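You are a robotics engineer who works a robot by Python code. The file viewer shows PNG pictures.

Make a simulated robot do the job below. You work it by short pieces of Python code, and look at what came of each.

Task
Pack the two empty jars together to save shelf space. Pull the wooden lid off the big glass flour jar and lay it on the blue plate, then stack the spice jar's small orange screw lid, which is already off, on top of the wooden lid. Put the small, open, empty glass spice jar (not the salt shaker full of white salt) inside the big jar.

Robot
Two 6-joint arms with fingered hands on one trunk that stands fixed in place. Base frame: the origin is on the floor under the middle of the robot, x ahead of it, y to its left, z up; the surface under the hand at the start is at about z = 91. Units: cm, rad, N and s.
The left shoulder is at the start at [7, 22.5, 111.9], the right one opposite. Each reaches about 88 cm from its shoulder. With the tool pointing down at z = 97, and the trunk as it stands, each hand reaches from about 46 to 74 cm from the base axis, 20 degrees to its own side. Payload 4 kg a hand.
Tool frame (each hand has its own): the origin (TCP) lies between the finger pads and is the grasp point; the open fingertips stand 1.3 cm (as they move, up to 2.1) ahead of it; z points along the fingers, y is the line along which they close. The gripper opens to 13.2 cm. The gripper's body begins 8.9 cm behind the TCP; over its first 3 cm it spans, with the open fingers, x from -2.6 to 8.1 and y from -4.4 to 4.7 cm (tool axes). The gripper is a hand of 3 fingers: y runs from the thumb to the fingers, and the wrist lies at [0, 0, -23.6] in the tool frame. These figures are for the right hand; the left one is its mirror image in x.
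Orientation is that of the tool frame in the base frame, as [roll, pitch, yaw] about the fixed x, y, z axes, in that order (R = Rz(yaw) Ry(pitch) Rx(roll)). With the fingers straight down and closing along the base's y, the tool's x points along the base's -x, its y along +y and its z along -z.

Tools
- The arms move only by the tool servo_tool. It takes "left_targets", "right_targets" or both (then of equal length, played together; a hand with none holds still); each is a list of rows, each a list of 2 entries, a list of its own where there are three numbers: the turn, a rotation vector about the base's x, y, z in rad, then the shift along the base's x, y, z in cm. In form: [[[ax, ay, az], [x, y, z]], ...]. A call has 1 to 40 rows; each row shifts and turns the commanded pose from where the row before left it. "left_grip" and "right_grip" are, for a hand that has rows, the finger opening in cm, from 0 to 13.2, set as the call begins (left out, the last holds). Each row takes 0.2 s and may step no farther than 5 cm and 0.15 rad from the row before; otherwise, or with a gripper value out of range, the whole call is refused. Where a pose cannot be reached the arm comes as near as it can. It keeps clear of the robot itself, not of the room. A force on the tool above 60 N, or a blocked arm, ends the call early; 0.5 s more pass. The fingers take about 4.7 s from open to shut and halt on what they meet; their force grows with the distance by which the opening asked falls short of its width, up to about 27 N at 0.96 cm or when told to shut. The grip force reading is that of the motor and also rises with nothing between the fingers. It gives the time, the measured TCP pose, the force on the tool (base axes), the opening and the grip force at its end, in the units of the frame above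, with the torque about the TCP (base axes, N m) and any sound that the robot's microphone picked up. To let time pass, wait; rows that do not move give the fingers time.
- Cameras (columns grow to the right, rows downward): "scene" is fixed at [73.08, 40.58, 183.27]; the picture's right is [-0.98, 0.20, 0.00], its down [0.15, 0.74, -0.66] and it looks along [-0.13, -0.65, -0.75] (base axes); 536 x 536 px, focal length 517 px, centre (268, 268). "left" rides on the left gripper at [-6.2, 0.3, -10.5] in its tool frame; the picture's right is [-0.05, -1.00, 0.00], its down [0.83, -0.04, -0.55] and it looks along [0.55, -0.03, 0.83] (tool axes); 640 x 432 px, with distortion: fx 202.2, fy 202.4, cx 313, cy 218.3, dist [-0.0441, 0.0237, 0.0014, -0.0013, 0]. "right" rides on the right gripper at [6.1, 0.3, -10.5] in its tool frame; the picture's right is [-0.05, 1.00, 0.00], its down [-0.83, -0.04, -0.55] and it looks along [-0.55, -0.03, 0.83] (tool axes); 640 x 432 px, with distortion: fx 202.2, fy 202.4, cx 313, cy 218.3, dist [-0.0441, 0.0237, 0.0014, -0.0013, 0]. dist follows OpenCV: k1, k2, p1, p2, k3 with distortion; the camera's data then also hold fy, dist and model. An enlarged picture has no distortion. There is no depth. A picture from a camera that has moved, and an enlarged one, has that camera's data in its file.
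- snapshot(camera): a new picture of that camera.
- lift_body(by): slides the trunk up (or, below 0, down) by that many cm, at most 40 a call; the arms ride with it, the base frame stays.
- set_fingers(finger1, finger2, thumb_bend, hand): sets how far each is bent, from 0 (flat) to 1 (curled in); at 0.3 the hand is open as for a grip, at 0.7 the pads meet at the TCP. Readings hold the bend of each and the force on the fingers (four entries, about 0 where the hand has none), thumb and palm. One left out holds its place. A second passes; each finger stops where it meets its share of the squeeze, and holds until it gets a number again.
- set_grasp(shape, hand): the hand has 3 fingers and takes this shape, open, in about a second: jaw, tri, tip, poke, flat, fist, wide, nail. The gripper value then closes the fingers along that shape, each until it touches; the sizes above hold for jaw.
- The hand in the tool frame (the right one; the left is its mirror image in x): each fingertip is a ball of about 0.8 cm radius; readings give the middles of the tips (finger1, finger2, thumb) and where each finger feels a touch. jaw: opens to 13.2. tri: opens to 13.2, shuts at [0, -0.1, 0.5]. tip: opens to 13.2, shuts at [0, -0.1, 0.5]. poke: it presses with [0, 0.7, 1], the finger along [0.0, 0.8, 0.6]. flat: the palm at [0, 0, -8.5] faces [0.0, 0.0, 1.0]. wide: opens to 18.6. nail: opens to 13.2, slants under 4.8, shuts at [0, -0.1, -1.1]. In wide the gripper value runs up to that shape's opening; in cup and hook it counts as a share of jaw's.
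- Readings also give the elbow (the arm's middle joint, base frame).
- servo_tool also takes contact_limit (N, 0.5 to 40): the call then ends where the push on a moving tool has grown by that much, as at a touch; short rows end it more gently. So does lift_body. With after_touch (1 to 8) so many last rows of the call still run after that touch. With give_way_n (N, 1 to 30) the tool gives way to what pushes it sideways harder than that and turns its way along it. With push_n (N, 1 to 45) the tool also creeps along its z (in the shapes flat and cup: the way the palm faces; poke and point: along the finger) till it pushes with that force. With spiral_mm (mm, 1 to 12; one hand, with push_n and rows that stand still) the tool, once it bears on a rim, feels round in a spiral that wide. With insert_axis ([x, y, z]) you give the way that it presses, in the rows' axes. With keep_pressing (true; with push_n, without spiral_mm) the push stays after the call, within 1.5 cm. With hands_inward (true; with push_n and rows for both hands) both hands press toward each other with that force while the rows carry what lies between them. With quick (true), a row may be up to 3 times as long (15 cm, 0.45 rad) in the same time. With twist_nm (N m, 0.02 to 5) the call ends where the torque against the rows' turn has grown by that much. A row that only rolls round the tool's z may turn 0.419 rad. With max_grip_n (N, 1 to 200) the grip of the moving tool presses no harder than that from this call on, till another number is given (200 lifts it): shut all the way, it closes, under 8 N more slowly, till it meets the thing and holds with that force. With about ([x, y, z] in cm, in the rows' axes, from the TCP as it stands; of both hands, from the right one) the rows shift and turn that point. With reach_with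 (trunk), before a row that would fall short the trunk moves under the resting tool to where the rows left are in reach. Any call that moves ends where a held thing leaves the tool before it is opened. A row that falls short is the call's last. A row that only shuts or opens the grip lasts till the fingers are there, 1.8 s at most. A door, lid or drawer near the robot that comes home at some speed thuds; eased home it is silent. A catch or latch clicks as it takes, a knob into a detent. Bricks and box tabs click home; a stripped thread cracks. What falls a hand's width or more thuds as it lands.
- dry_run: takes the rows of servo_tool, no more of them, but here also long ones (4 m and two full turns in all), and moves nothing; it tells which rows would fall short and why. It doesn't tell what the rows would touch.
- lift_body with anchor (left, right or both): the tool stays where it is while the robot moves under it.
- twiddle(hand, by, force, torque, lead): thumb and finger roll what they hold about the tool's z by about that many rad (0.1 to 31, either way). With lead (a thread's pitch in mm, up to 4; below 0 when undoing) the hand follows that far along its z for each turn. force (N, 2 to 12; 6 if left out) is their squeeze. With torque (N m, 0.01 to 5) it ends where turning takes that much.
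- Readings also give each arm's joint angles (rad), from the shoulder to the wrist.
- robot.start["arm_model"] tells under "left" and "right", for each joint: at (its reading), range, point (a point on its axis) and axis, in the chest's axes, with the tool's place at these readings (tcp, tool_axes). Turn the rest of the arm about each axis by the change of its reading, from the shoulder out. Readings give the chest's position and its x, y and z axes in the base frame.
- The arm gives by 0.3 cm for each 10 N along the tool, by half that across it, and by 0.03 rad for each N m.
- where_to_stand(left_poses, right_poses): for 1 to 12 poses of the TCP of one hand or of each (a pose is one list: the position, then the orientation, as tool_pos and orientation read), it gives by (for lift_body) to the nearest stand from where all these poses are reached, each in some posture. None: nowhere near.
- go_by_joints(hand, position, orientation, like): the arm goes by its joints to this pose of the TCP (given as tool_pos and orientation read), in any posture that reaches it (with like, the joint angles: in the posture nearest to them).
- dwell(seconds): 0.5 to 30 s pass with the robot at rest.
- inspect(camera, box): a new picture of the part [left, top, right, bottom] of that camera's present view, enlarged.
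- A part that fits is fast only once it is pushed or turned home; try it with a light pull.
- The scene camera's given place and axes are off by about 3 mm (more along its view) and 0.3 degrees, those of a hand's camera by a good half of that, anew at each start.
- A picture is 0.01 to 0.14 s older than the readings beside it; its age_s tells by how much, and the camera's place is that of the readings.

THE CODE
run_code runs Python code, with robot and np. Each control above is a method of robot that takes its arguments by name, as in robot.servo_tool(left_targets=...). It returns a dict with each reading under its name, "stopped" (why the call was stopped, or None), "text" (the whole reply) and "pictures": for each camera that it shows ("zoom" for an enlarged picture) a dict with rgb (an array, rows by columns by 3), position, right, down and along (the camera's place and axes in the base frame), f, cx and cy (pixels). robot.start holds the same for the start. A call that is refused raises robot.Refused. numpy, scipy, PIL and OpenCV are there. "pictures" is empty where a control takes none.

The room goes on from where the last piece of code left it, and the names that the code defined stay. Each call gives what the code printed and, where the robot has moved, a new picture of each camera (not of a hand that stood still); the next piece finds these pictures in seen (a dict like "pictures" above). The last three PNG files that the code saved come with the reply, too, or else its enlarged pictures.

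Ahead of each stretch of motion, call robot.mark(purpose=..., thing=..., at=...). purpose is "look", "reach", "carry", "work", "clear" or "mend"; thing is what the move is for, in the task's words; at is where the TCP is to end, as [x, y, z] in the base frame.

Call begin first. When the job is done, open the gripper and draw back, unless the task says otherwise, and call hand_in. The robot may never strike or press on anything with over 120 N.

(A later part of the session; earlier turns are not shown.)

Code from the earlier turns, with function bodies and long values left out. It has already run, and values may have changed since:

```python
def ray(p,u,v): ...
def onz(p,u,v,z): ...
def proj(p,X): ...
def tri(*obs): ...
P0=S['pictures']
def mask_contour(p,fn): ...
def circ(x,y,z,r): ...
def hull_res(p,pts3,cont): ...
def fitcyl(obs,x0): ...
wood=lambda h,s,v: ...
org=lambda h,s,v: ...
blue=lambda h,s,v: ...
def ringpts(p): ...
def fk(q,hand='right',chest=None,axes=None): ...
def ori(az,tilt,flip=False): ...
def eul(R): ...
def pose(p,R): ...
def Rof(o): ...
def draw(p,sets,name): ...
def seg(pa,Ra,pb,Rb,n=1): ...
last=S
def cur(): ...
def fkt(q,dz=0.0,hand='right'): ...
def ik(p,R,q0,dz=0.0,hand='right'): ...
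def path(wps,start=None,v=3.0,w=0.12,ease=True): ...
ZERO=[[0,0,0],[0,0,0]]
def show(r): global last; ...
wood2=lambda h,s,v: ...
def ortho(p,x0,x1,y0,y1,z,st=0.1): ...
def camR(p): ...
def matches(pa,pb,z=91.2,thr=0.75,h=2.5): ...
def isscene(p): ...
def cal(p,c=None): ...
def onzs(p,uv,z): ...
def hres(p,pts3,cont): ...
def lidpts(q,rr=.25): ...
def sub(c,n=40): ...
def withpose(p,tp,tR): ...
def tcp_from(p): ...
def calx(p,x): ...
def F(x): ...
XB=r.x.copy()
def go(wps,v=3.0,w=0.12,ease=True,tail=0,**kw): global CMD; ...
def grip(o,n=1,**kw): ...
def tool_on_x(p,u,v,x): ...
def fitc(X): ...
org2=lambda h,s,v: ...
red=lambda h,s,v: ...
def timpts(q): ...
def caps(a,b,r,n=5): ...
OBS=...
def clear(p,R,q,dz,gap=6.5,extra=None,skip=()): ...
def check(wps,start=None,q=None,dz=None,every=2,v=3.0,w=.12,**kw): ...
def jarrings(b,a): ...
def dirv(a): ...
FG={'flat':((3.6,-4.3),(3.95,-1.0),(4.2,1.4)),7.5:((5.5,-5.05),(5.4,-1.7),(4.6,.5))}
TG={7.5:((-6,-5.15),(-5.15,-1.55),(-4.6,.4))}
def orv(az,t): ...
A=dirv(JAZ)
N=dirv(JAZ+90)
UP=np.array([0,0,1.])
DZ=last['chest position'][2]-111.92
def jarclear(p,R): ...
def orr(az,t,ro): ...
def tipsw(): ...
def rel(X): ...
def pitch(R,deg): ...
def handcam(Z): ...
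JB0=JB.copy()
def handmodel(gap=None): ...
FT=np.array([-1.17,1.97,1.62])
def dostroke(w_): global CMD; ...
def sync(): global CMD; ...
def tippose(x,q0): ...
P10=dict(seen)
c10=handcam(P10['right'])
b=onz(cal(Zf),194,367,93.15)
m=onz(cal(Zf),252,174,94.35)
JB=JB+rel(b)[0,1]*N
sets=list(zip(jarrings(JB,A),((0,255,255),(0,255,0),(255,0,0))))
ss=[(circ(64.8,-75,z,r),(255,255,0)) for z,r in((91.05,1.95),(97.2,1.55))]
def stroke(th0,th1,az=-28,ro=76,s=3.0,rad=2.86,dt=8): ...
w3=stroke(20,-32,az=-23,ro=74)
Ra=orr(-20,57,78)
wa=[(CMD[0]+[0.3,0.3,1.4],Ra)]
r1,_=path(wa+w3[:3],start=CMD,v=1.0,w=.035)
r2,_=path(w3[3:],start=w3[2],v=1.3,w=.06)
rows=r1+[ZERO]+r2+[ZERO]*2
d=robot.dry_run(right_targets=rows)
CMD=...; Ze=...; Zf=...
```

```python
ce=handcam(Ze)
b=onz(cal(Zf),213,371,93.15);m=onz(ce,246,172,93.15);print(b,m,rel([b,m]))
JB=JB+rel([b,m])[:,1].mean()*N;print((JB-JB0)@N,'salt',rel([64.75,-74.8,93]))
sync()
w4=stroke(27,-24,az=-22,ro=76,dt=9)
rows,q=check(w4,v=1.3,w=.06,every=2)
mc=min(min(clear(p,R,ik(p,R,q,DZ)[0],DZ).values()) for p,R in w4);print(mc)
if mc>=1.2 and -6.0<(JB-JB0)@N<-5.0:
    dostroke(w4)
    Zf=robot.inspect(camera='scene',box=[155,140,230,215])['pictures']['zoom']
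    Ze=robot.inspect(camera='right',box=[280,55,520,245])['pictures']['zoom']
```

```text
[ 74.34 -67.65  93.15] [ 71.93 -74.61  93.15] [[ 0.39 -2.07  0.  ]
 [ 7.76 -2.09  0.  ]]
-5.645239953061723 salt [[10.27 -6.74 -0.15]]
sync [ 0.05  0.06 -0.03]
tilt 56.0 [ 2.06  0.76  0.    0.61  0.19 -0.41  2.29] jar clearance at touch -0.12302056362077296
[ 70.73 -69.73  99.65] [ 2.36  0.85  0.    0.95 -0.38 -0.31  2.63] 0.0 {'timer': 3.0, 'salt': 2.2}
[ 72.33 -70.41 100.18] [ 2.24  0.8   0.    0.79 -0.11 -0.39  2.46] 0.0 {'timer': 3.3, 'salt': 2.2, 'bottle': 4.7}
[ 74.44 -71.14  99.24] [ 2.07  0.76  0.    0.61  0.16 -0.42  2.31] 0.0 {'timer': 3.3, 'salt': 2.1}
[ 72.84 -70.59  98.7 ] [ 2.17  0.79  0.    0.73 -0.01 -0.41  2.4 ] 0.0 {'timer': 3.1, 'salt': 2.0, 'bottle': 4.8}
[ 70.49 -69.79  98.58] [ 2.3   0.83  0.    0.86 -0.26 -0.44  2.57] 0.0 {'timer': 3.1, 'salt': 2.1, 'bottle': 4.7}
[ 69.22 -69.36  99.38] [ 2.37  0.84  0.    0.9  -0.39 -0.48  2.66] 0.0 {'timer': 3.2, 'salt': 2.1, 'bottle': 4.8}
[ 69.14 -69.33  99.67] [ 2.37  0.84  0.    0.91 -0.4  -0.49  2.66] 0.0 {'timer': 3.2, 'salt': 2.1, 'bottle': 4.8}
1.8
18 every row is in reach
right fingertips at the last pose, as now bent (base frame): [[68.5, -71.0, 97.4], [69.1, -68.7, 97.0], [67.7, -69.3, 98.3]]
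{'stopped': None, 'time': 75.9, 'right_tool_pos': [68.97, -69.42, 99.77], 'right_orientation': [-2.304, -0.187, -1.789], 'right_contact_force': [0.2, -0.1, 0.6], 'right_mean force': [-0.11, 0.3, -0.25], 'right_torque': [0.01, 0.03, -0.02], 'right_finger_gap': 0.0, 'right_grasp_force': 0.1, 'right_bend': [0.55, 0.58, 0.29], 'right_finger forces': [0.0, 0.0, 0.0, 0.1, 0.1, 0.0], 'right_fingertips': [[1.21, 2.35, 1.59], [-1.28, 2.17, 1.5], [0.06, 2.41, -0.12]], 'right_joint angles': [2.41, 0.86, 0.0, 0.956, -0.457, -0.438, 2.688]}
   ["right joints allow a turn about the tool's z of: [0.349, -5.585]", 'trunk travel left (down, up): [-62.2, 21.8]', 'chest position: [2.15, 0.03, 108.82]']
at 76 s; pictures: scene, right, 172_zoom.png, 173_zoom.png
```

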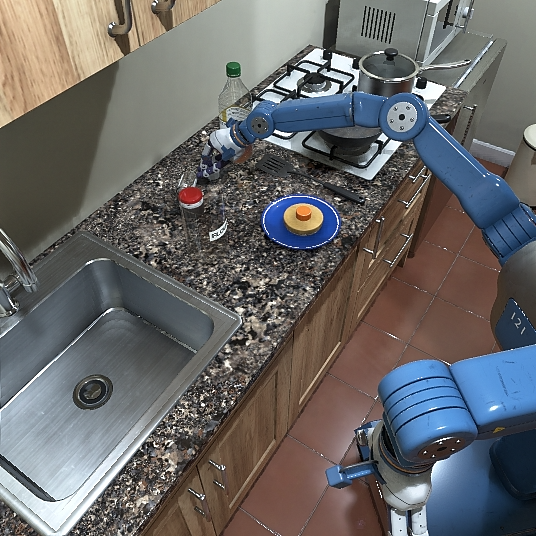

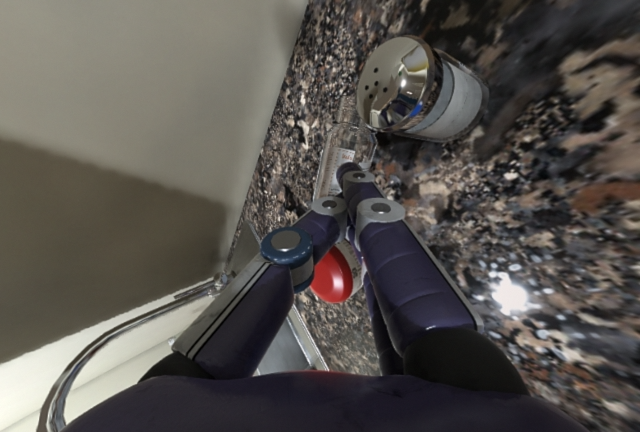

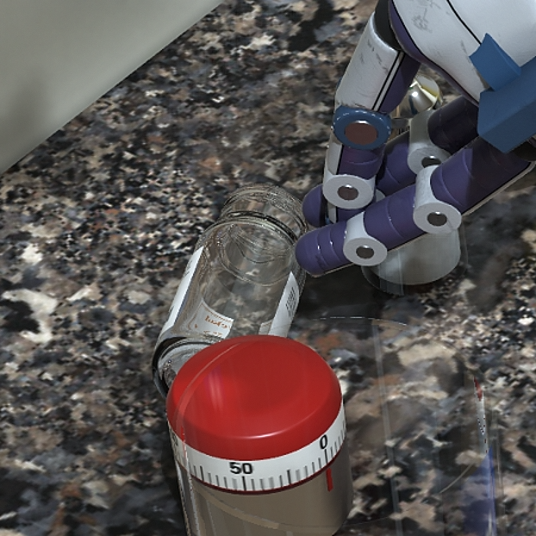

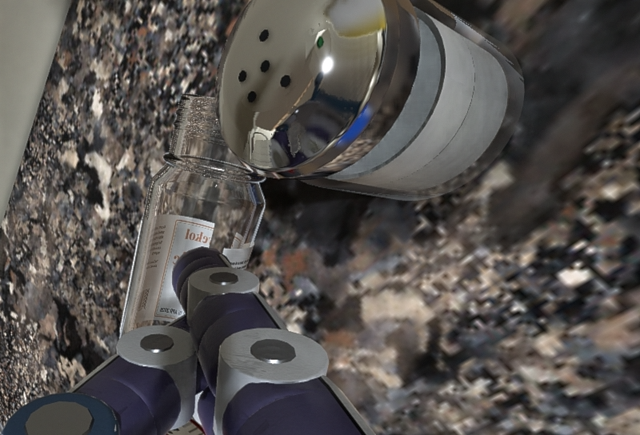

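```python
ce=handcam(Ze)
m=onz(ce,213,168,93.15);b=onz(cal(Zf),207,371,93.15);print(rel([b,m]))
JB=JB+rel([b,m])[:,1].mean()*N;print((JB-JB0)@N,'salt',rel([64.75,-74.8,93]),'timer',rel([71.82,-62.02,93]))
sets=list(zip(jarrings(JB,A),((0,255,255),(0,255,0),(255,0,0))))
ss=[(circ(64.75,-74.8,z,r),(255,255,0)) for z,r in((91.05,1.95),(97.6,1.7))]
draw(ce,sets+ss,'a.png');draw(cal(Zf),sets+ss,'b.png')
FG['shut']=((3.9,-4.3),(2.6,-1.15),(.8,.5));HF,HT=FG['shut'],TG['open']
for s in(4.2,4.8):
  for t in range(40,48):
    R=orv(-19,t);ft=JB+s*A-2.7*N-1.08*UP;p=ft-R@[0,.8,.5]
    q,e=ik(p,R,[1.9,.7,0,.6,.3,-.5,2.3],DZ);print(s,t,p,q,{k:v for k,v in clear(p,R,q,DZ).items() if v<5})
print('spatula',[onz(calx(P0['right'],XB),u,v,92) for u,v in((150,155),(185,175),(195,140),(165,120),(210,75),(245,8))])
```

```text
[[ 0.52 -1.09  0.  ]
 [ 7.75 -1.16  0.  ]]
-6.769111013673171 salt [[10.27 -5.61 -0.15]] timer [[-4.12 -3.09 -0.15]]
4.2 40 [ 69.75 -70.1   92.97] [ 2.04  0.78  0.    0.58  0.01 -0.68  2.63] {'timer': 3.2, 'salt': 1.3, 'bottle': 3.6}
4.2 41 [ 69.74 -70.1   92.97] [ 2.07  0.79  0.    0.63 -0.01 -0.64  2.63] {'timer': 3.2, 'salt': 1.4, 'bottle': 3.6}
4.2 42 [ 69.73 -70.09  92.98] [ 2.09  0.8   0.    0.67 -0.02 -0.6   2.62] {'timer': 3.2, 'salt': 1.4, 'bottle': 3.6}
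4.2 43 [ 69.71 -70.09  92.98] [ 2.11  0.81  0.    0.71 -0.02 -0.57  2.62] {'timer': 3.2, 'salt': 1.5, 'bottle': 3.6}
4.2 44 [ 69.69 -70.08  92.99] [ 2.13  0.82  0.    0.74 -0.03 -0.53  2.61] {'timer': 3.2, 'salt': 1.6, 'bottle': 3.6}
4.2 45 [ 69.68 -70.08  92.99] [ 2.15  0.83  0.    0.77 -0.03 -0.5   2.6 ] {'timer': 3.2, 'salt': 1.7, 'bottle': 3.6}
4.2 46 [ 69.66 -70.07  92.99] [ 2.17  0.84  0.    0.8  -0.03 -0.46  2.59] {'timer': 3.2, 'salt': 1.9, 'bottle': 3.7}
4.2 47 [ 69.65 -70.07  93.  ] [ 2.18  0.85  0.    0.83 -0.03 -0.43  2.57] {'timer': 3.2, 'salt': 1.9, 'bottle': 3.7}
4.8 40 [ 69.56 -70.67  92.97] [ 2.01  0.79  0.    0.54  0.04 -0.71  2.62] {'timer': 3.8, 'salt': 1.2, 'bottle': 3.0}
4.8 41 [ 69.54 -70.67  92.97] [ 2.04  0.8   0.    0.59  0.02 -0.66  2.61] {'timer': 3.8, 'salt': 1.3, 'bottle': 3.0}
4.8 42 [ 69.53 -70.66  92.98] [ 2.07  0.81  0.    0.64  0.01 -0.62  2.6 ] {'timer': 3.8, 'salt': 1.3, 'bottle': 3.0}
4.8 43 [ 69.51 -70.66  92.98] [ 2.09  0.82  0.    0.68  0.   -0.58  2.59] {'timer': 3.8, 'salt': 1.3, 'bottle': 3.0}
4.8 44 [ 69.5  -70.65  92.99] [ 2.12  0.83  0.    0.71 -0.   -0.55  2.59] {'timer': 3.8, 'salt': 1.3, 'bottle': 3.0}
4.8 45 [ 69.48 -70.65  92.99] [ 2.14  0.84  0.    0.75 -0.01 -0.51  2.57] {'timer': 3.8, 'salt': 1.3, 'bottle': 3.0}
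4.8 46 [ 69.47 -70.64  92.99] [ 2.15  0.85  0.    0.78 -0.01 -0.48  2.56] {'timer': 3.8, 'salt': 1.3, 'bottle': 3.1}
4.8 47 [ 69.45 -70.63  93.  ] [ 2.17  0.85  0.    0.8  -0.01 -0.45  2.55] {'timer': 3.8, 'salt': 1.3, 'bottle': 3.1}
spatula [array([ 47.97, -80.5 ,  92.  ]), array([ 52.59, -74.74,  92.  ]), array([ 45.58, -70.03,  92.  ]), array([ 41.69, -74.55,  92.  ]), array([ 35.2 , -63.74,  92.  ]), array([ 27.35, -55.82,  92.  ])]
at 76 s; pictures: a.png, b.png
```

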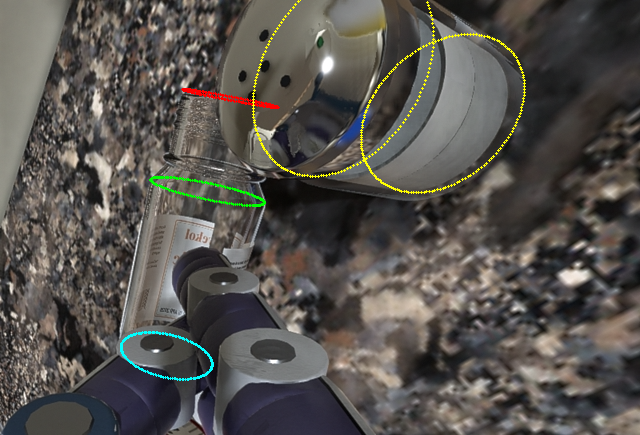

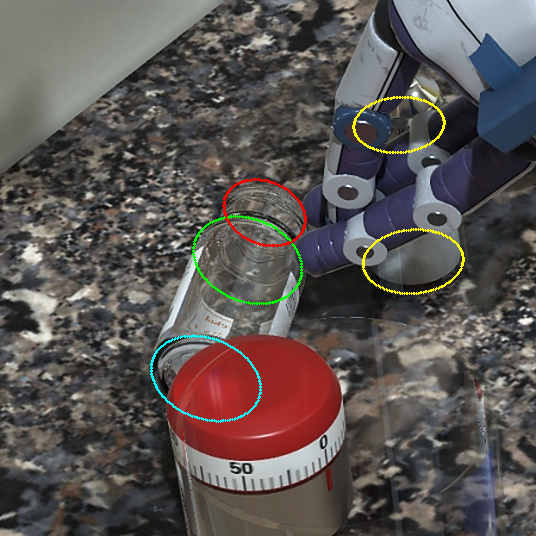

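```python
RG=orv(-19,41.5);ftg=JB+4.5*A-2.7*N-1.08*UP;gg=ftg-RG@[0,.8,.5]
robot.mark(purpose='mend',thing='spice jar',at=[float(x) for x in gg])
show(robot.set_fingers(thumb_bend=0.35,hand='right'))
```

```text
{'stopped': None, 'time': 77.2, 'right_tool_pos': [68.98, -69.42, 99.78], 'right_orientation': [-2.304, -0.187, -1.789], 'right_contact_force': [-0.8, -0.2, 0.1], 'right_mean force': [0.0, -0.17, 0.13], 'right_torque': [0.01, 0.02, 0.0], 'right_finger_gap': 0.42, 'right_grasp_force': 0.1, 'right_bend': [0.6, 0.61, 0.33], 'right_finger forces': [0.0, 0.0, 0.0, 0.0, 0.1, 0.0], 'right_fingertips': [[1.29, 1.49, 1.62], [-1.3, 1.51, 1.5], [-0.05, 1.54, -0.05]], 'right_joint angles': [2.41, 0.86, 0.0, 0.956, -0.457, -0.438, 2.688]}
   ['trunk travel left (down, up): [-62.2, 21.8]', 'chest position: [2.15, 0.03, 108.82]']
at 77 s; pictures: scene, right
```

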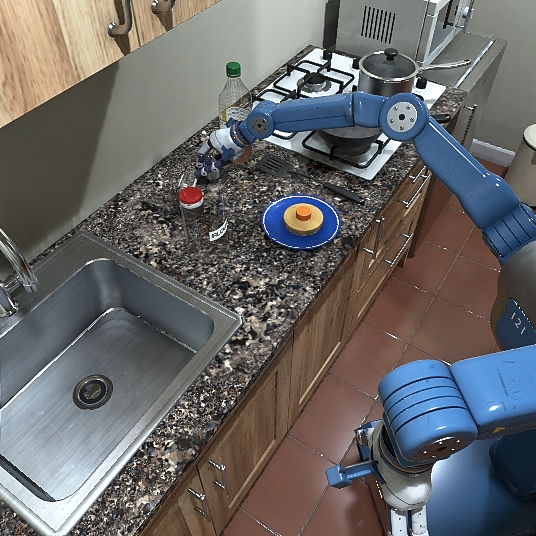

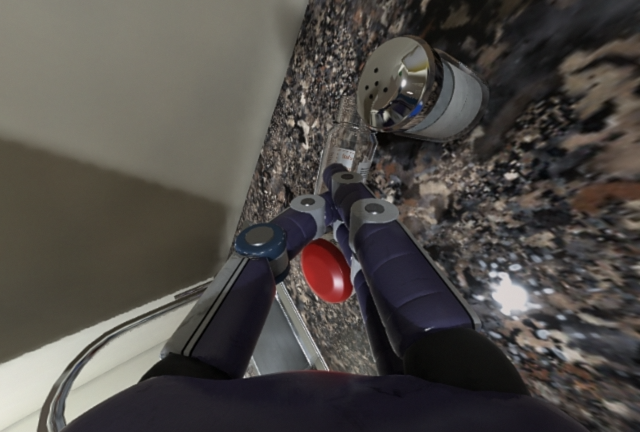

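```python
HF,HT=FG['open'],TG['open'];p,R=cur();print(clear(p,R,last['right_joint angles'],DZ),jarclear(p,R))
show(robot.set_grasp(shape='jaw',hand='right'))
show(robot.set_fingers(finger1=.68,finger2=.68,hand='right'))
sync()
gpre=gg+[0,0,4.6]-1.2*N
rows,q=check([(gpre,RG)],v=.5,w=.03,every=3)
go([(gpre,RG)],v=.5,w=.03,tail=1)
P11=robot.snapshot(camera='right')['pictures']['right']
Zf=robot.inspect(camera='scene',box=[155,130,240,215])['pictures']['zoom']
print(rel(tipsw()))
```

```text
{'big': 10.6, 'timer': 5.7, 'salt': 1.4, 'bottle': 4.7, 'stack': 14.3, 'plate': 12.9, 'cab': 23.4} 4.790811196992477
{'stopped': None, 'time': 78.1, 'right_tool_pos': [68.98, -69.42, 99.78], 'right_orientation': [-2.304, -0.187, -1.789], 'right_contact_force': [0.1, -0.2, -0.3], 'right_torque': [0.01, -0.01, -0.01], 'right_finger_gap': 13.06, 'right_grasp_force': 0.1, 'right_bend': [0.32, 0.32, 0.32], 'right_finger forces': [0.0, 0.1, 0.1, 0.1, 0.0, 0.0], 'right_fingertips': [[1.19, 7.02, 0.81], [-1.17, 7.05, 0.7], [0.07, -7.35, 0.52]], 'right_joint angles': [2.41, 0.86, 0.0, 0.956, -0.457, -0.438, 2.688]}
   ['trunk travel left (down, up): [-62.2, 21.8]', 'chest position: [2.15, 0.03, 108.82]']
{'stopped': None, 'time': 79.4, 'right_tool_pos': [68.98, -69.42, 99.78], 'right_orientation': [-2.304, -0.187, -1.789], 'right_contact_force': [-0.4, -0.2, 0.4], 'right_mean force': [0.09, 0.1, 0.0], 'right_torque': [0.02, 0.0, 0.0], 'right_finger_gap': 11.19, 'right_grasp_force': 0.1, 'right_bend': [0.43, 0.43, 0.31], 'right_finger forces': [0.1, 0.0, 0.1, 0.1, 0.0, 0.0], 'right_fingertips': [[1.17, 5.1, 1.16], [-1.2, 5.13, 1.14], [0.0, -7.47, 0.37]], 'right_joint angles': [2.41, 0.86, 0.0, 0.956, -0.457, -0.438, 2.688]}
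   ['trunk travel left (down, up): [-62.2, 21.8]', 'chest position: [2.15, 0.03, 108.82]']
sync [-0.06 -0.05  0.06]
[ 69.06 -69.4   99.67] [ 2.37  0.84  0.    0.9  -0.4  -0.5   2.67] 0.0 {'salt': 1.6, 'bottle': 4.7}
[ 68.89 -69.58  99.04] [ 2.34  0.84  0.    0.86 -0.34 -0.54  2.68] 0.0 {'salt': 2.0, 'bottle': 4.3}
[ 68.68 -69.8   98.26] [ 2.29  0.83  0.    0.79 -0.26 -0.6   2.7 ] 0.0 {'salt': 2.4, 'bottle': 3.8}
[ 68.52 -69.97  97.63] [ 2.25  0.82  0.    0.74 -0.2  -0.66  2.72] 0.0 {'salt': 2.8, 'bottle': 3.4}
[ 68.5  -69.99  97.57] [ 2.24  0.82  0.    0.73 -0.19 -0.66  2.72] 0.0 {'salt': 2.8, 'bottle': 3.4}
{'stopped': None, 'time': 82.3, 'right_tool_pos': [68.5, -69.96, 97.64], 'right_orientation': [-2.383, -0.013, -1.898], 'right_contact_force': [0.4, -0.3, 0.2], 'right_torque': [0.01, -0.02, -0.03], 'right_finger_gap': 7.43, 'right_grasp_force': 0.0, 'right_bend': [0.66, 0.67, 0.32], 'right_finger forces': [0.0, 0.0, 0.0, 0.0, 0.0, 0.0], 'right_fingertips': [[1.19, 1.28, 0.68], [-1.19, 1.31, 0.66], [0.0, -7.47, 0.37]], 'right_joint angles': [2.295, 0.841, 0.0, 0.812, -0.251, -0.585, 2.735]}
   ["right joints allow a turn about the tool's z of: [0.175, -5.585]", 'trunk travel left (down, up): [-62.2, 21.8]', 'chest position: [2.15, 0.02, 108.82]']
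   cmd [ 68.5  -69.99  97.57] [-2.417, -0.0, -1.902]
[[ 5.68 -4.1   3.13]
 [ 3.3  -4.14  3.09]
 [ 4.38  2.03  9.36]]
at 82 s; pictures: scene, right, 182_zoom.png
```

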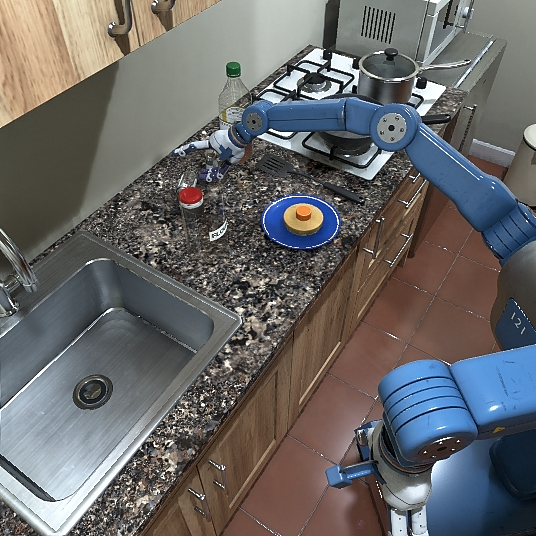

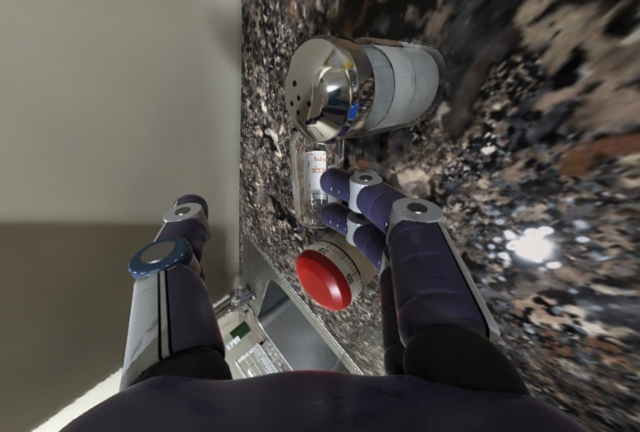

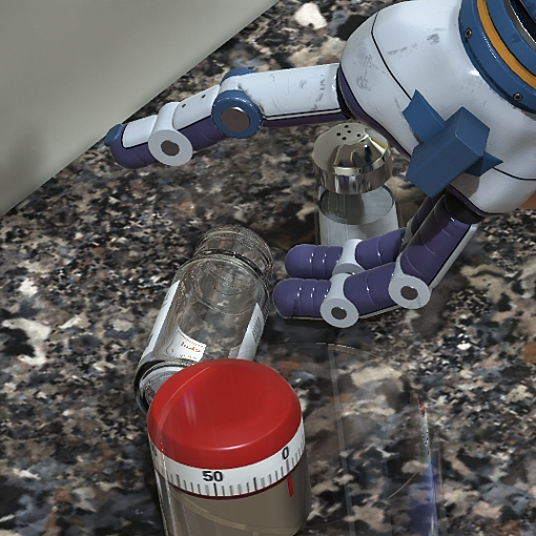

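```python
print([tool_on_x(P11,*a,b) for a,b in (((417,208),2.3),((366,178),2.15))])
CMD=(CMD[0],cur()[1]);sync()
FG['shut']=((4.1,-4.35),(2.9,-1.15),(1.2,.65));HF,HT=FG['shut'],TG['open']
RG=orv(-19,42.5);ftg=JB+4.5*A-2.95*N-1.1*UP;gg=ftg-RG@[0,1.2,.65]
rows,q=check([(gg+[0,0,.8],RG),(gg-[0,0,.2],RG)],v=1,w=.03,every=2)
d=robot.dry_run(right_targets=rows);print(d['text'])
if 'every row' in d['text']:
    r=go([(gg+[0,0,.7],RG)],v=1.0,w=.03)
    if not r['stopped']: go([(gg-[0,0,.25],RG)],v=.15,ease=False,contact_limit=2.0)
    print(rel(tipsw()))
    show(robot.set_fingers(thumb_bend=.42,hand='right'))
    print(rel(tipsw()))
    Zf=robot.inspect(camera='scene',box=[155,130,240,215])['pictures']['zoom']
```

```text
[array([ 2.3,  3.9, -4.4]), array([ 2.15,  2.81, -1.19])]
sync [-0.03 -0.01  0.02]
[ 68.57 -70.03  97.42] [ 2.28  0.84  0.    0.79 -0.22 -0.59  2.72] 0.0 {'timer': 3.6, 'salt': 1.7, 'bottle': 3.5}
[ 69.11 -70.21  96.31] [ 2.2   0.82  0.    0.73 -0.14 -0.61  2.68] 0.0 {'timer': 3.5, 'salt': 1.6, 'bottle': 3.4}
[ 69.55 -70.35  94.58] [ 2.13  0.81  0.    0.67 -0.05 -0.62  2.64] 0.0 {'timer': 3.5, 'salt': 1.6, 'bottle': 3.3}
[ 69.57 -70.36  93.34] [ 2.1   0.81  0.    0.68 -0.02 -0.6   2.62] 0.0 {'timer': 3.5, 'salt': 1.6, 'bottle': 3.3}
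[ 69.57 -70.36  93.14] [ 2.1   0.81  0.    0.68 -0.02 -0.59  2.61] 0.0 {'timer': 3.5, 'salt': 1.6, 'bottle': 3.3}
every row is in reach
right fingertips at the last pose, as now bent (base frame): [[68.7, -71.3, 91.7], [69.5, -69.0, 91.7], [75.0, -72.2, 97.9]]
{'stopped': None, 'time': 84.0, 'right_tool_pos': [69.69, -70.34, 93.87], 'right_orientation': [-2.403, 0.006, -1.911], 'right_contact_force': [-0.1, 0.7, 0.5], 'right_torque': [0.0, 0.02, -0.01], 'right_finger_gap': 7.23, 'right_grasp_force': 0.0, 'right_bend': [0.68, 0.68, 0.32], 'right_finger forces': [0.0, 0.1, 0.0, 0.0, 0.1, 0.0], 'right_fingertips': [[1.24, 1.15, 0.58], [-1.19, 1.14, 0.58], [0.0, -7.47, 0.37]], 'right_joint angles': [2.112, 0.806, 0.0, 0.667, -0.035, -0.613, 2.642]}
   ["right joints allow a turn about the tool's z of: [0.349, -5.585]", 'trunk travel left (down, up): [-62.2, 21.8]', 'chest position: [2.18, 0.02, 108.82]']
   cmd [ 69.57 -70.36  94.04] [-2.4, 0.0, -1.902]
{'stopped': None, 'time': 85.7, 'right_tool_pos': [69.56, -70.15, 93.12], 'right_orientation': [-2.402, 0.006, -1.912], 'right_contact_force': [0.3, 0.0, 1.1], 'right_torque': [0.0, 0.02, -0.01], 'right_finger_gap': 7.22, 'right_grasp_force': 0.9, 'right_bend': [0.68, 0.68, 0.32], 'right_finger forces': [0.6, 0.1, 0.0, 0.0, 0.0, 0.0], 'right_fingertips': [[1.24, 1.15, 0.58], [-1.19, 1.14, 0.58], [0.0, -7.47, 0.37]], 'right_touch': [[1.19, 3.46, -0.3], None, None], 'right_joint angles': [2.105, 0.812, 0.0, 0.686, -0.024, -0.59, 2.632]}
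   ["right joints allow a turn about the tool's z of: [0.349, -5.585]", 'trunk travel left (down, up): [-62.2, 21.8]', 'chest position: [2.15, 0.03, 108.82]']
   cmd [ 69.57 -70.36  93.09] [-2.4, 0.0, -1.902]
[[ 5.54 -3.05 -1.24]
 [ 3.11 -3.02 -1.22]
 [ 4.39  3.19  4.73]]
{'stopped': None, 'time': 87.0, 'right_tool_pos': [69.55, -70.14, 93.12], 'right_orientation': [-2.402, 0.007, -1.911], 'right_contact_force': [-0.8, -0.4, 0.1], 'right_mean force': [0.07, 0.18, 0.19], 'right_torque': [0.0, -0.01, 0.02], 'right_finger_gap': 6.37, 'right_grasp_force': 0.1, 'right_bend': [0.68, 0.68, 0.38], 'right_finger forces': [0.1, 0.1, 0.0, 0.0, 0.1, 0.0], 'right_fingertips': [[1.19, 1.11, 0.54], [-1.19, 1.14, 0.58], [-0.04, -6.7, 0.4]], 'right_joint angles': [2.105, 0.812, 0.0, 0.686, -0.024, -0.59, 2.632]}
   ['trunk travel left (down, up): [-62.2, 21.8]', 'chest position: [2.15, 0.03, 108.82]']
[[ 5.48 -3.06 -1.19]
 [ 3.1  -3.03 -1.22]
 [ 4.34  2.63  4.19]]
at 87 s; pictures: scene, right, 189_zoom.png
```

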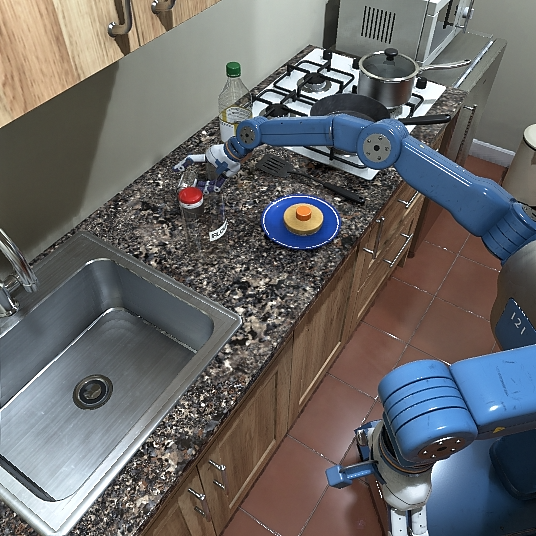

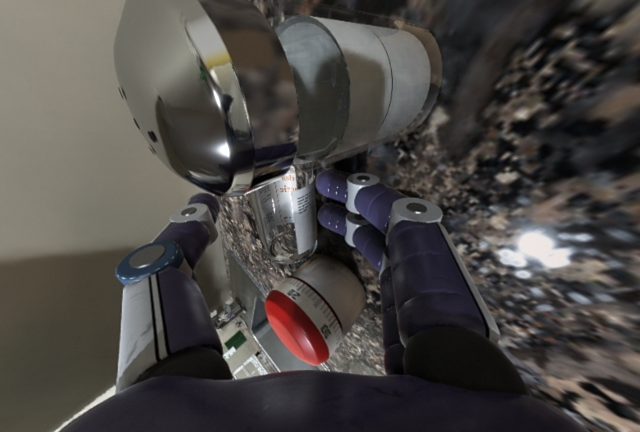

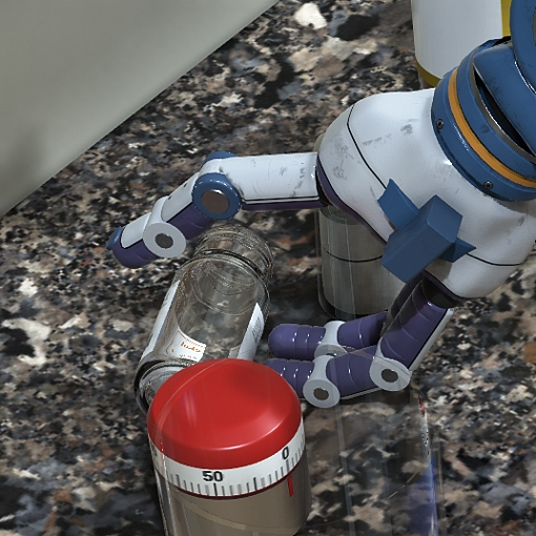

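```python
p,R=CMD
go([(p+.42*N,R)],v=.2,ease=False)
show(robot.set_fingers(thumb_bend=.68,hand='right'))
for i in range(3):
    if last['right_finger forces'][4]>5: break
    show(robot.dwell(seconds=0.6))
print(rel(tipsw()))
Zf=robot.inspect(camera='scene',box=[155,130,240,215])['pictures']['zoom']
Ze=robot.inspect(camera='right',box=[190,130,410,290])['pictures']['zoom']
```

```text
{'stopped': None, 'time': 88.2, 'right_tool_pos': [69.98, -70.49, 92.97], 'right_orientation': [-2.405, 0.001, -1.906], 'right_contact_force': [-0.9, 0.4, 1.2], 'right_torque': [0.05, 0.05, -0.01], 'right_finger_gap': 5.43, 'right_grasp_force': 0.8, 'right_bend': [0.68, 0.68, 0.43], 'right_finger forces': [1.3, 0.5, 0.1, 0.1, 0.0, 0.0], 'right_fingertips': [[1.19, 1.11, 0.54], [-1.26, 1.13, 0.52], [-0.02, -5.72, 0.35]], 'right_touch': [[1.25, 3.37, -0.31], [-1.24, 3.42, -0.36], None], 'right_joint angles': [2.061, 0.798, 0.0, 0.628, 0.017, -0.62, 2.611]}
   ["right joints allow a turn about the tool's z of: [0.349, -5.585]", 'trunk travel left (down, up): [-62.2, 21.8]', 'chest position: [2.13, 0.06, 108.82]']
   cmd [ 69.96 -70.49  93.09] [-2.4, 0.0, -1.902]
{'stopped': None, 'time': 89.5, 'right_tool_pos': [69.92, -70.46, 93.25], 'right_orientation': [-2.398, 0.0, -1.905], 'right_contact_force': [1.5, 0.2, 3.7], 'right_mean force': [0.75, -0.02, 2.62], 'right_torque': [-0.04, -0.11, 0.03], 'right_finger_gap': 3.84, 'right_grasp_force': 5.8, 'right_bend': [0.67, 0.67, 0.54], 'right_finger forces': [1.7, 1.8, 0.0, 0.1, 7.9, 0.0], 'right_fingertips': [[1.17, 1.32, 0.53], [-1.23, 1.24, 0.58], [0.03, -3.98, 0.59]], 'right_touch': [[1.27, 0.61, 0.76], [-1.1, 0.67, 0.73], [-0.02, -3.29, 0.76]], 'right_joint angles': [2.068, 0.799, 0.0, 0.635, 0.016, -0.611, 2.609]}
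   ['trunk travel left (down, up): [-62.2, 21.8]', 'chest position: [2.13, 0.07, 108.82]']
[[ 5.65 -2.75 -1.18]
 [ 3.25 -2.65 -1.17]
 [ 4.52  1.19  2.36]]
at 90 s; pictures: scene, right, 193_zoom.png, 194_zoom.png
```

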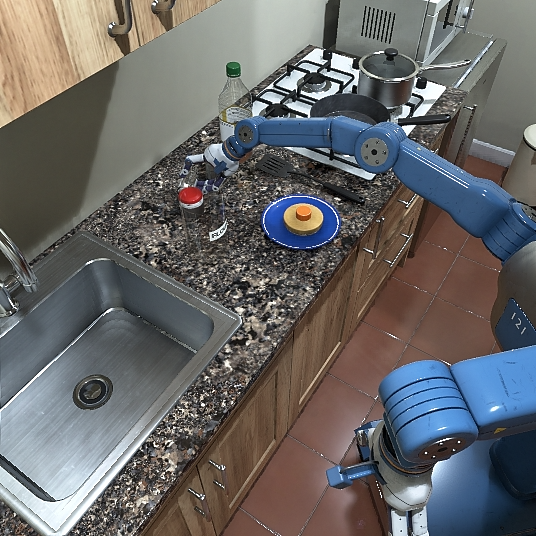

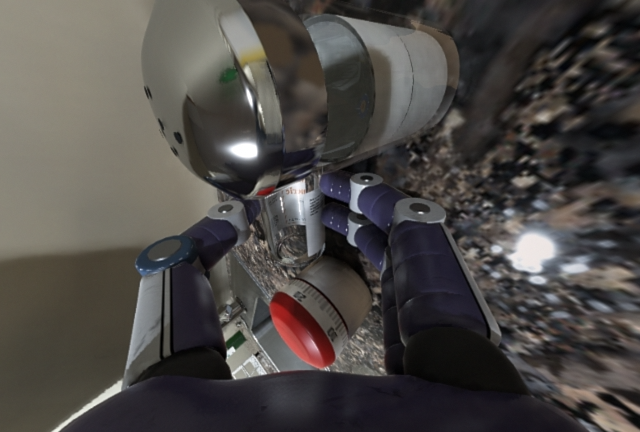

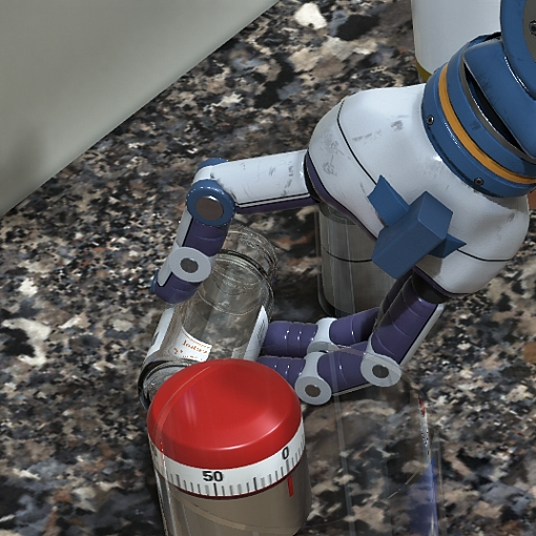

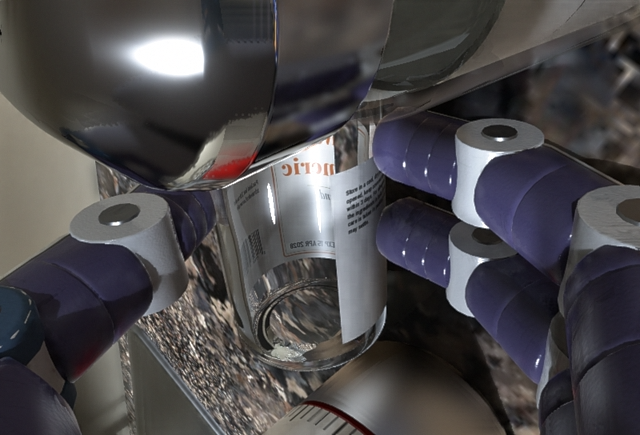

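```python
p,R=CMD
go([(p+[0,0,1.3]-.15*N,R)],v=.3,ease=False,tail=3)
print(rel(tipsw()))
Zf=robot.inspect(camera='scene',box=[155,130,240,215])['pictures']['zoom']
Ze=robot.inspect(camera='right',box=[190,130,410,290])['pictures']['zoom']
```

```text
{'stopped': None, 'time': 91.3, 'right_tool_pos': [69.95, -70.31, 94.41], 'right_orientation': [-2.406, 0.005, -1.912], 'right_contact_force': [-1.1, -0.1, -0.7], 'right_mean force': [0.04, -0.26, -1.04], 'right_torque': [0.01, 0.01, 0.03], 'right_finger_gap': 3.81, 'right_grasp_force': 6.3, 'right_bend': [0.68, 0.68, 0.53], 'right_finger forces': [3.5, 3.6, 0.0, 0.1, 6.1, 0.1], 'right_fingertips': [[1.24, 1.23, 0.49], [-1.22, 1.15, 0.49], [-0.02, -3.93, 0.51]], 'right_touch': [[1.12, 0.55, 0.64], [-1.19, 0.66, 0.58], [-0.03, -3.31, 0.83]], 'right_joint angles': [2.093, 0.796, 0.0, 0.63, -0.021, -0.642, 2.641]}
   ["right joints allow a turn about the tool's z of: [0.349, -5.585]", 'trunk travel left (down, up): [-62.2, 21.8]', 'chest position: [2.18, 0.01, 108.82]']
   cmd [ 69.82 -70.44  94.39] [-2.4, 0.0, -1.902]
[[ 5.56 -2.75  0.07]
 [ 3.1  -2.67  0.13]
 [ 4.35  1.1   3.52]]
at 91 s; pictures: scene, right, 197_zoom.png, 198_zoom.png
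```

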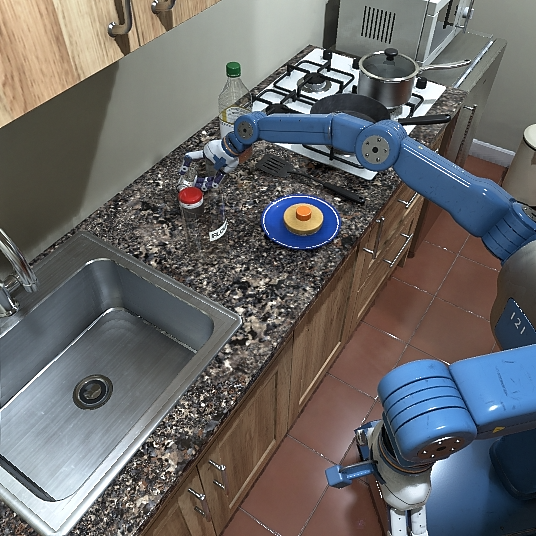

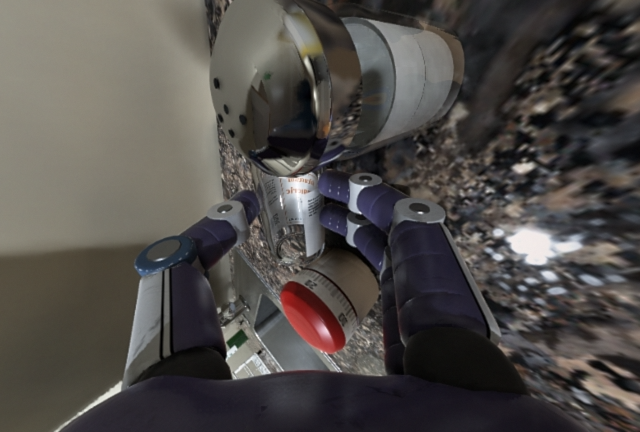

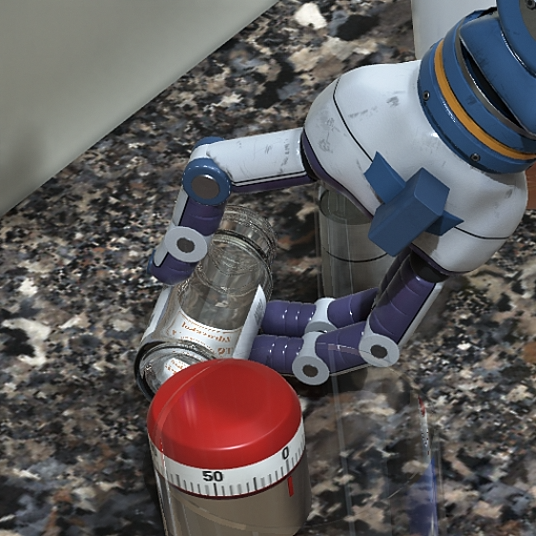

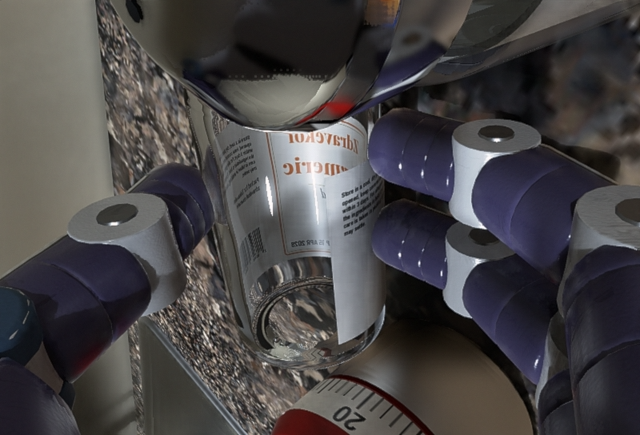

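```python
P12=dict(seen);print([tool_on_x(P12['right'],*a,b) for a,b in (((163,251),1.1),((227,209),.85))])
HF,HT=FG['shut'],((-5.65,-4.85),(-4.3,-1.4),(-3.93,.5))
JX=np.array(caps([-2.8,-1.35,1.2],[4.2,-1.35,1.2],2.3,7))
SP=np.array([60.0,-35.5])
RU=ori(-42,83,True);su=np.r_[SP,91.05+.25]-RU@[-4.2,-1.35,1.2];print('stand tcp',su)
qb,e=ik(su+[0,0,6],RU,[2.3,-.1,0,2.1,.7,1.1,1.2],DZ);print(qb,e)
qs,e=ik(su,RU,qb,DZ);print(qs,e,clear(su,RU,qs,DZ,extra=JX))
H=handmodel();print('lowest',((su+H[:,:3]@RU.T)[:,2]-H[:,3]).min())
p,R=CMD
wps=[(p+[-.6,.5,5],R),(p+[-3.5,3.5,10],orr(-19,41,80)),(np.array([58,-58.5,107]),orr(-16,38,40))]
rows,qa=check(wps,v=2,w=.08,every=2,extra=JX)
for k in np.linspace(0,1,11):
    q=qa*(1-k)+qb*k;p_,R_,_,_=fkt(q,DZ);print(round(k,1),p_,{k:v for k,v in clear(p_,R_,q,DZ,extra=JX).items() if v<8})
```

```text
[array([ 1.1 , -5.64, -4.8 ]), array([ 0.85, -4.42, -1.36])]
stand tcp [ 58.59 -36.05  95.61]
[ 2.58 -0.15  0.    2.27  0.87  1.16  1.43] 9.177963870232815e-12
[ 2.38 -0.14  0.    2.22  0.84  1.29  1.53] 2.9242082494104354e-14 {'big': 6.8, 'timer': 22.9, 'salt': 34.6, 'bottle': 40.4, 'stack': 10.2, 'plate': 5.4, 'cab': 39.8}
lowest 92.08829675921453
[ 69.82 -70.44  94.88] [ 2.11  0.8   0.    0.64 -0.03 -0.64  2.63] 0.0 {'timer': 1.0, 'salt': 1.2, 'bottle': 3.3}
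[ 69.52 -70.2   97.79] [ 2.18  0.8   0.    0.66 -0.11 -0.68  2.68] 0.0 {'timer': 0.8, 'salt': 0.9, 'bottle': 3.5}
[ 68.51 -69.23 101.4 ] [ 2.33  0.81  0.    0.75 -0.28 -0.7   2.75] 0.0 {'timer': 2.4, 'salt': 0.5, 'bottle': 4.2}
[ 66.63 -67.26 104.16] [ 2.52  0.83  0.    0.93 -0.51 -0.71  2.78] 0.0 {'timer': 4.4, 'salt': 2.7}
[ 64.46 -65.04 105.4 ] [ 2.7   0.88  0.    1.11 -0.74 -0.73  2.8 ] 0.0 {'salt': 4.8}
[ 62.55 -63.09 106.19] [ 2.84  0.92  0.    1.25 -0.92 -0.76  2.78] 0.0 {}
[ 60.84 -61.36 106.68] [ 2.95  0.97  0.    1.36 -1.06 -0.81  2.72] 0.0 {}
[ 59.28 -59.79 106.93] [ 2.97  0.94  0.    1.38 -1.03 -0.87  2.58] 1.1 {}
[ 58.18 -58.68 107.  ] [ 2.97  0.92  0.    1.39 -1.01 -0.9   2.46] 1.98 {}
[ 58.  -58.5 107. ] [ 2.97  0.92  0.    1.39 -1.   -0.91  2.44] 2.12 {}
0.0 [ 59.48 -58.83 106.97] {'big': 5.8}
0.1 [ 63.76 -51.54 108.41] {'big': -1.7}
0.2 [ 66.91 -44.68 109.24] {'big': -1.5}
0.3 [ 69.09 -38.78 109.4 ] {'big': 0.8}
0.4 [ 70.47 -34.24 108.86] {'big': 3.6}
0.5 [ 71.09 -31.27 107.64] {'big': 6.0}
0.6 [ 70.84 -29.93 105.89] {'big': 7.8}
0.7 [ 69.56 -30.12 103.91] {}
0.8 [ 67.09 -31.54 102.18] {'big': 7.1}
0.9 [ 63.39 -33.73 101.25] {'big': 6.0}
1.0 [ 58.59 -36.05 101.61] {'big': 6.8}
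at 91 s; pictures: none, as the robot has not moved
```

```python
SP=np.array([60.0,-35.0])
RU=ori(-22,83,True);su=np.r_[SP,91.05+.25]-RU@[-4.2,-1.35,1.2];print('stand tcp',su)
p,R=CMD
wps=[(p+[-.1,.35,5],R),(p+[-1.8,2.6,10],orr(-19,39,80)),(np.array([59.5,-60,105]),orr(-17,20,50)),(np.array([56,-48,104]),orr(-14,14,22)),(np.array([56.5,-34,101]),ori(-12,27,True))]
rows,qa=check(wps,v=2.2,w=.08,every=2,extra=JX)
print(len(rows),robot.dry_run(right_targets=rows)['text'])
qb,e=ik(su+[0,0,5],RU,[2.3,.1,0,2.1,.1,1.1,1.2],DZ);print(qb,e)
qs,e=ik(su,RU,qb,DZ);print(qs,e,clear(su,RU,qs,DZ,extra=JX))
for k in np.linspace(0,1,9):
    q=qa*(1-k)+qb*k;p_,R_,_,_=fkt(q,DZ);print(round(k,1),p_,{k:v for k,v in clear(p_,R_,q,DZ,extra=JX).items() if v<8})
```

```text
stand tcp [ 58.86 -36.    95.61]
[ 69.82 -70.44  94.94] [ 2.11  0.8   0.    0.64 -0.03 -0.64  2.63] 0.0 {'timer': 1.0, 'salt': 1.2, 'bottle': 3.3}
[ 69.76 -70.23  98.17] [ 2.17  0.79  0.    0.62 -0.09 -0.7   2.68] 0.0 {'timer': 1.0, 'salt': 1.1, 'bottle': 3.5}
[ 69.17 -69.28 102.26] [ 2.26  0.78  0.    0.64 -0.2  -0.78  2.7 ] 0.0 {'timer': 3.1, 'salt': 1.6, 'bottle': 4.2}
[ 67.69 -67.49 104.46] [ 2.39  0.77  0.    0.74 -0.35 -0.83  2.65] 0.0 {'timer': 4.5, 'salt': 3.4}
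[ 65.65 -65.75 104.72] [ 2.48  0.78  0.    0.84 -0.46 -0.89  2.59] 0.0 {'timer': 4.6, 'salt': 3.9}
[ 63.43 -64.1  104.88] [ 2.55  0.78  0.    0.9  -0.53 -0.99  2.52] 0.0 {'salt': 4.8}
[ 61.28 -62.28 104.97] [ 2.61  0.77  0.    0.96 -0.59 -1.08  2.45] 0.0 {}
[ 59.47 -59.95 105.  ] [ 2.68  0.77  0.    1.06 -0.65 -1.13  2.38] 0.0 {}
[ 58.1  -57.07 104.89] [ 2.75  0.77  0.    1.18 -0.7  -1.15  2.32] 0.0 {}
[ 56.95 -53.87 104.63] [ 2.81  0.75  0.    1.3  -0.73 -1.15  2.25] 0.0 {'big': 4.4}
[ 56.15 -50.21 104.25] [ 2.85  0.72  0.    1.42 -0.73 -1.13  2.19] 0.0 {'big': 3.1}
[ 56.   -46.02 103.73] [ 2.88  0.66  0.    1.54 -0.72 -1.07  2.14] 0.0 {'big': 1.9}
[ 56.05 -41.82 102.93] [ 2.91  0.59  0.    1.69 -0.74 -0.94  2.13] 0.0 {'big': 2.9}
[ 56.22 -37.67 101.94] [ 2.94  0.52  0.    1.85 -0.77 -0.77  2.15] 0.0 {}
[ 56.45 -34.54 101.14] [ 2.95  0.44  0.    1.95 -0.81 -0.62  2.19] 0.0 {}
[ 56.5 -34.  101. ] [ 2.95  0.42  0.    1.97 -0.82 -0.59  2.2 ] 0.0 {}
30 every row is in reach
right fingertips at the last pose, as now bent (base frame): [[57.5, -35.4, 101.1], [55.4, -34.9, 100.0], [57.5, -30.1, 100.5]]
[2.62 0.45 0.   2.4  0.18 1.35 1.16] 3.675218825005716e-14
[2.43 0.4  0.   2.35 0.14 1.47 1.27] 1.5185366580065337e-14 {'big': 7.3, 'timer': 23.5, 'salt': 34.4, 'bottle': 39.6, 'stack': 8.8, 'plate': 4.1, 'cab': 31.0}
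0.0 [ 56.5 -34.  101. ] {}
0.1 [ 58.43 -29.53  99.42] {}
0.2 [ 60.14 -26.27  98.85] {}
0.4 [ 61.65 -24.54  98.95] {}
0.5 [ 62.79 -24.45  99.35] {}
0.6 [ 63.33 -25.91  99.77] {}
0.8 [ 62.98 -28.62 100.07] {}
0.9 [ 61.53 -32.16 100.29] {}
1.0 [ 58.86 -36.   100.61] {'big': 7.3, 'plate': 7.3}
at 91 s; pictures: scene
```

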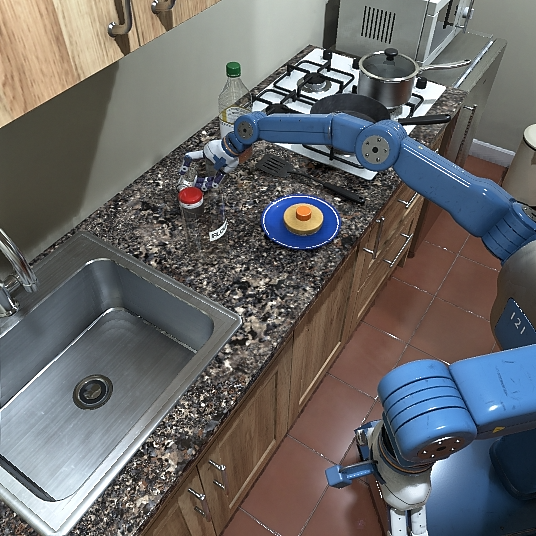

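```python
for aze in(-12,-22):
  RU=ori(aze,83,True);su=np.r_[SP,91.05+.25]-RU@[-4.2,-1.35,1.2];qb,e=ik(su+[0,0,5],RU,[2.3,.1,0,2.1,.1,1.1,1.2],DZ);qs,_=ik(su,RU,qb,DZ)
  print('end',aze,qb,round(e,2),clear(su,RU,qs,DZ,extra=JX)['plate'])
  for az in(-25,-12,0):
    for t,pa in((15,[57,-33,101]),(30,[58.5,-32,101]),(30,[58.5,-35,101])):
        pa=np.array(pa);qa_,e=ik(pa,ori(az,t,True),qa,DZ)
        X=np.array([fkt(qa_*(1-k)+qb*k,DZ)[0] for k in np.linspace(0,1,11)]);print('  ',az,t,pa,qa_,round(e,2),X.min(0),X.max(0))
```

```text
end -12 [ 2.73  0.93  0.    2.39 -0.12  1.18  0.76] 0.0 2.7
   -25 15 [ 57 -33 101] [ 2.82  0.27  0.    1.75 -0.46 -0.83  2.16] 0.0 [ 57.   -36.18  97.37] [ 63.79 -28.24 101.  ]
   -25 30 [ 58.5 -32.  101. ] [ 2.88  0.2   0.    1.94 -0.76 -0.52  2.5 ] 0.0 [ 58.5  -36.18  98.43] [ 62.79 -24.91 101.32]
   -25 30 [ 58.5 -35.  101. ] [ 2.89  0.32  0.    1.93 -0.9  -0.57  2.53] 0.0 [ 58.5  -36.18  98.2 ] [ 62.72 -25.31 101.39]
   -12 15 [ 57 -33 101] [ 2.83  0.32  0.    1.75 -0.44 -0.82  1.9 ] 0.0 [ 57.   -36.18  97.67] [ 63.78 -28.48 101.  ]
   -12 30 [ 58.5 -32.  101. ] [ 2.91  0.31  0.    1.96 -0.76 -0.48  2.22] 0.0 [ 58.5  -36.18  99.19] [ 62.74 -25.25 101.5 ]
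   -12 30 [ 58.5 -35.  101. ] [ 2.92  0.44  0.    1.94 -0.89 -0.54  2.24] 0.0 [ 58.5  -36.18  99.05] [ 62.74 -25.83 101.6 ]
   0 15 [ 57 -33 101] [ 2.83  0.36  0.    1.75 -0.42 -0.82  1.66] 0.0 [ 57.   -36.18  97.8 ] [ 63.82 -28.81 101.  ]
   0 30 [ 58.5 -32.  101. ] [ 2.92  0.42  0.    1.95 -0.69 -0.48  1.91] 0.0 [ 58.5  -36.18  99.72] [ 62.88 -26.13 101.42]
   0 30 [ 58.5 -35.  101. ] [ 2.94  0.54  0.    1.92 -0.81 -0.55  1.92] 0.0 [ 58.5  -36.18  99.68] [ 62.97 -26.87 101.55]
end -22 [2.62 0.45 0.   2.4  0.18 1.35 1.16] 0.0 4.1
   -25 15 [ 57 -33 101] [ 2.82  0.27  0.    1.75 -0.46 -0.83  2.16] 0.0 [ 57.   -36.    97.03] [ 64.91 -26.45 101.  ]
   -25 30 [ 58.5 -32.  101. ] [ 2.88  0.2   0.    1.94 -0.76 -0.52  2.5 ] 0.0 [ 58.5  -36.    97.94] [ 63.79 -23.5  101.  ]
   -25 30 [ 58.5 -35.  101. ] [ 2.89  0.32  0.    1.93 -0.9  -0.57  2.53] 0.0 [ 58.5  -36.    97.86] [ 63.78 -23.97 101.  ]
   -12 15 [ 57 -33 101] [ 2.83  0.32  0.    1.75 -0.44 -0.82  1.9 ] 0.0 [ 57.   -36.    97.36] [ 64.88 -26.76 101.  ]
   -12 30 [ 58.5 -32.  101. ] [ 2.91  0.31  0.    1.96 -0.76 -0.48  2.22] 0.0 [ 58.5  -36.    98.85] [ 63.74 -24.05 101.  ]
   -12 30 [ 58.5 -35.  101. ] [ 2.92  0.44  0.    1.94 -0.89 -0.54  2.24] 0.0 [ 58.5  -36.    98.92] [ 63.82 -24.68 101.  ]
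   0 15 [ 57 -33 101] [ 2.83  0.36  0.    1.75 -0.42 -0.82  1.66] 0.0 [ 57.   -36.    97.54] [ 64.93 -27.15 101.  ]
   0 30 [ 58.5 -32.  101. ] [ 2.92  0.42  0.    1.95 -0.69 -0.48  1.91] 0.0 [ 58.5  -36.    99.52] [ 63.88 -25.07 101.  ]
   0 30 [ 58.5 -35.  101. ] [ 2.94  0.54  0.    1.92 -0.81 -0.55  1.92] 0.0 [ 58.5  -36.    99.72] [ 64.05 -25.82 101.  ]
at 91 s; pictures: none, as the robot has not moved
```

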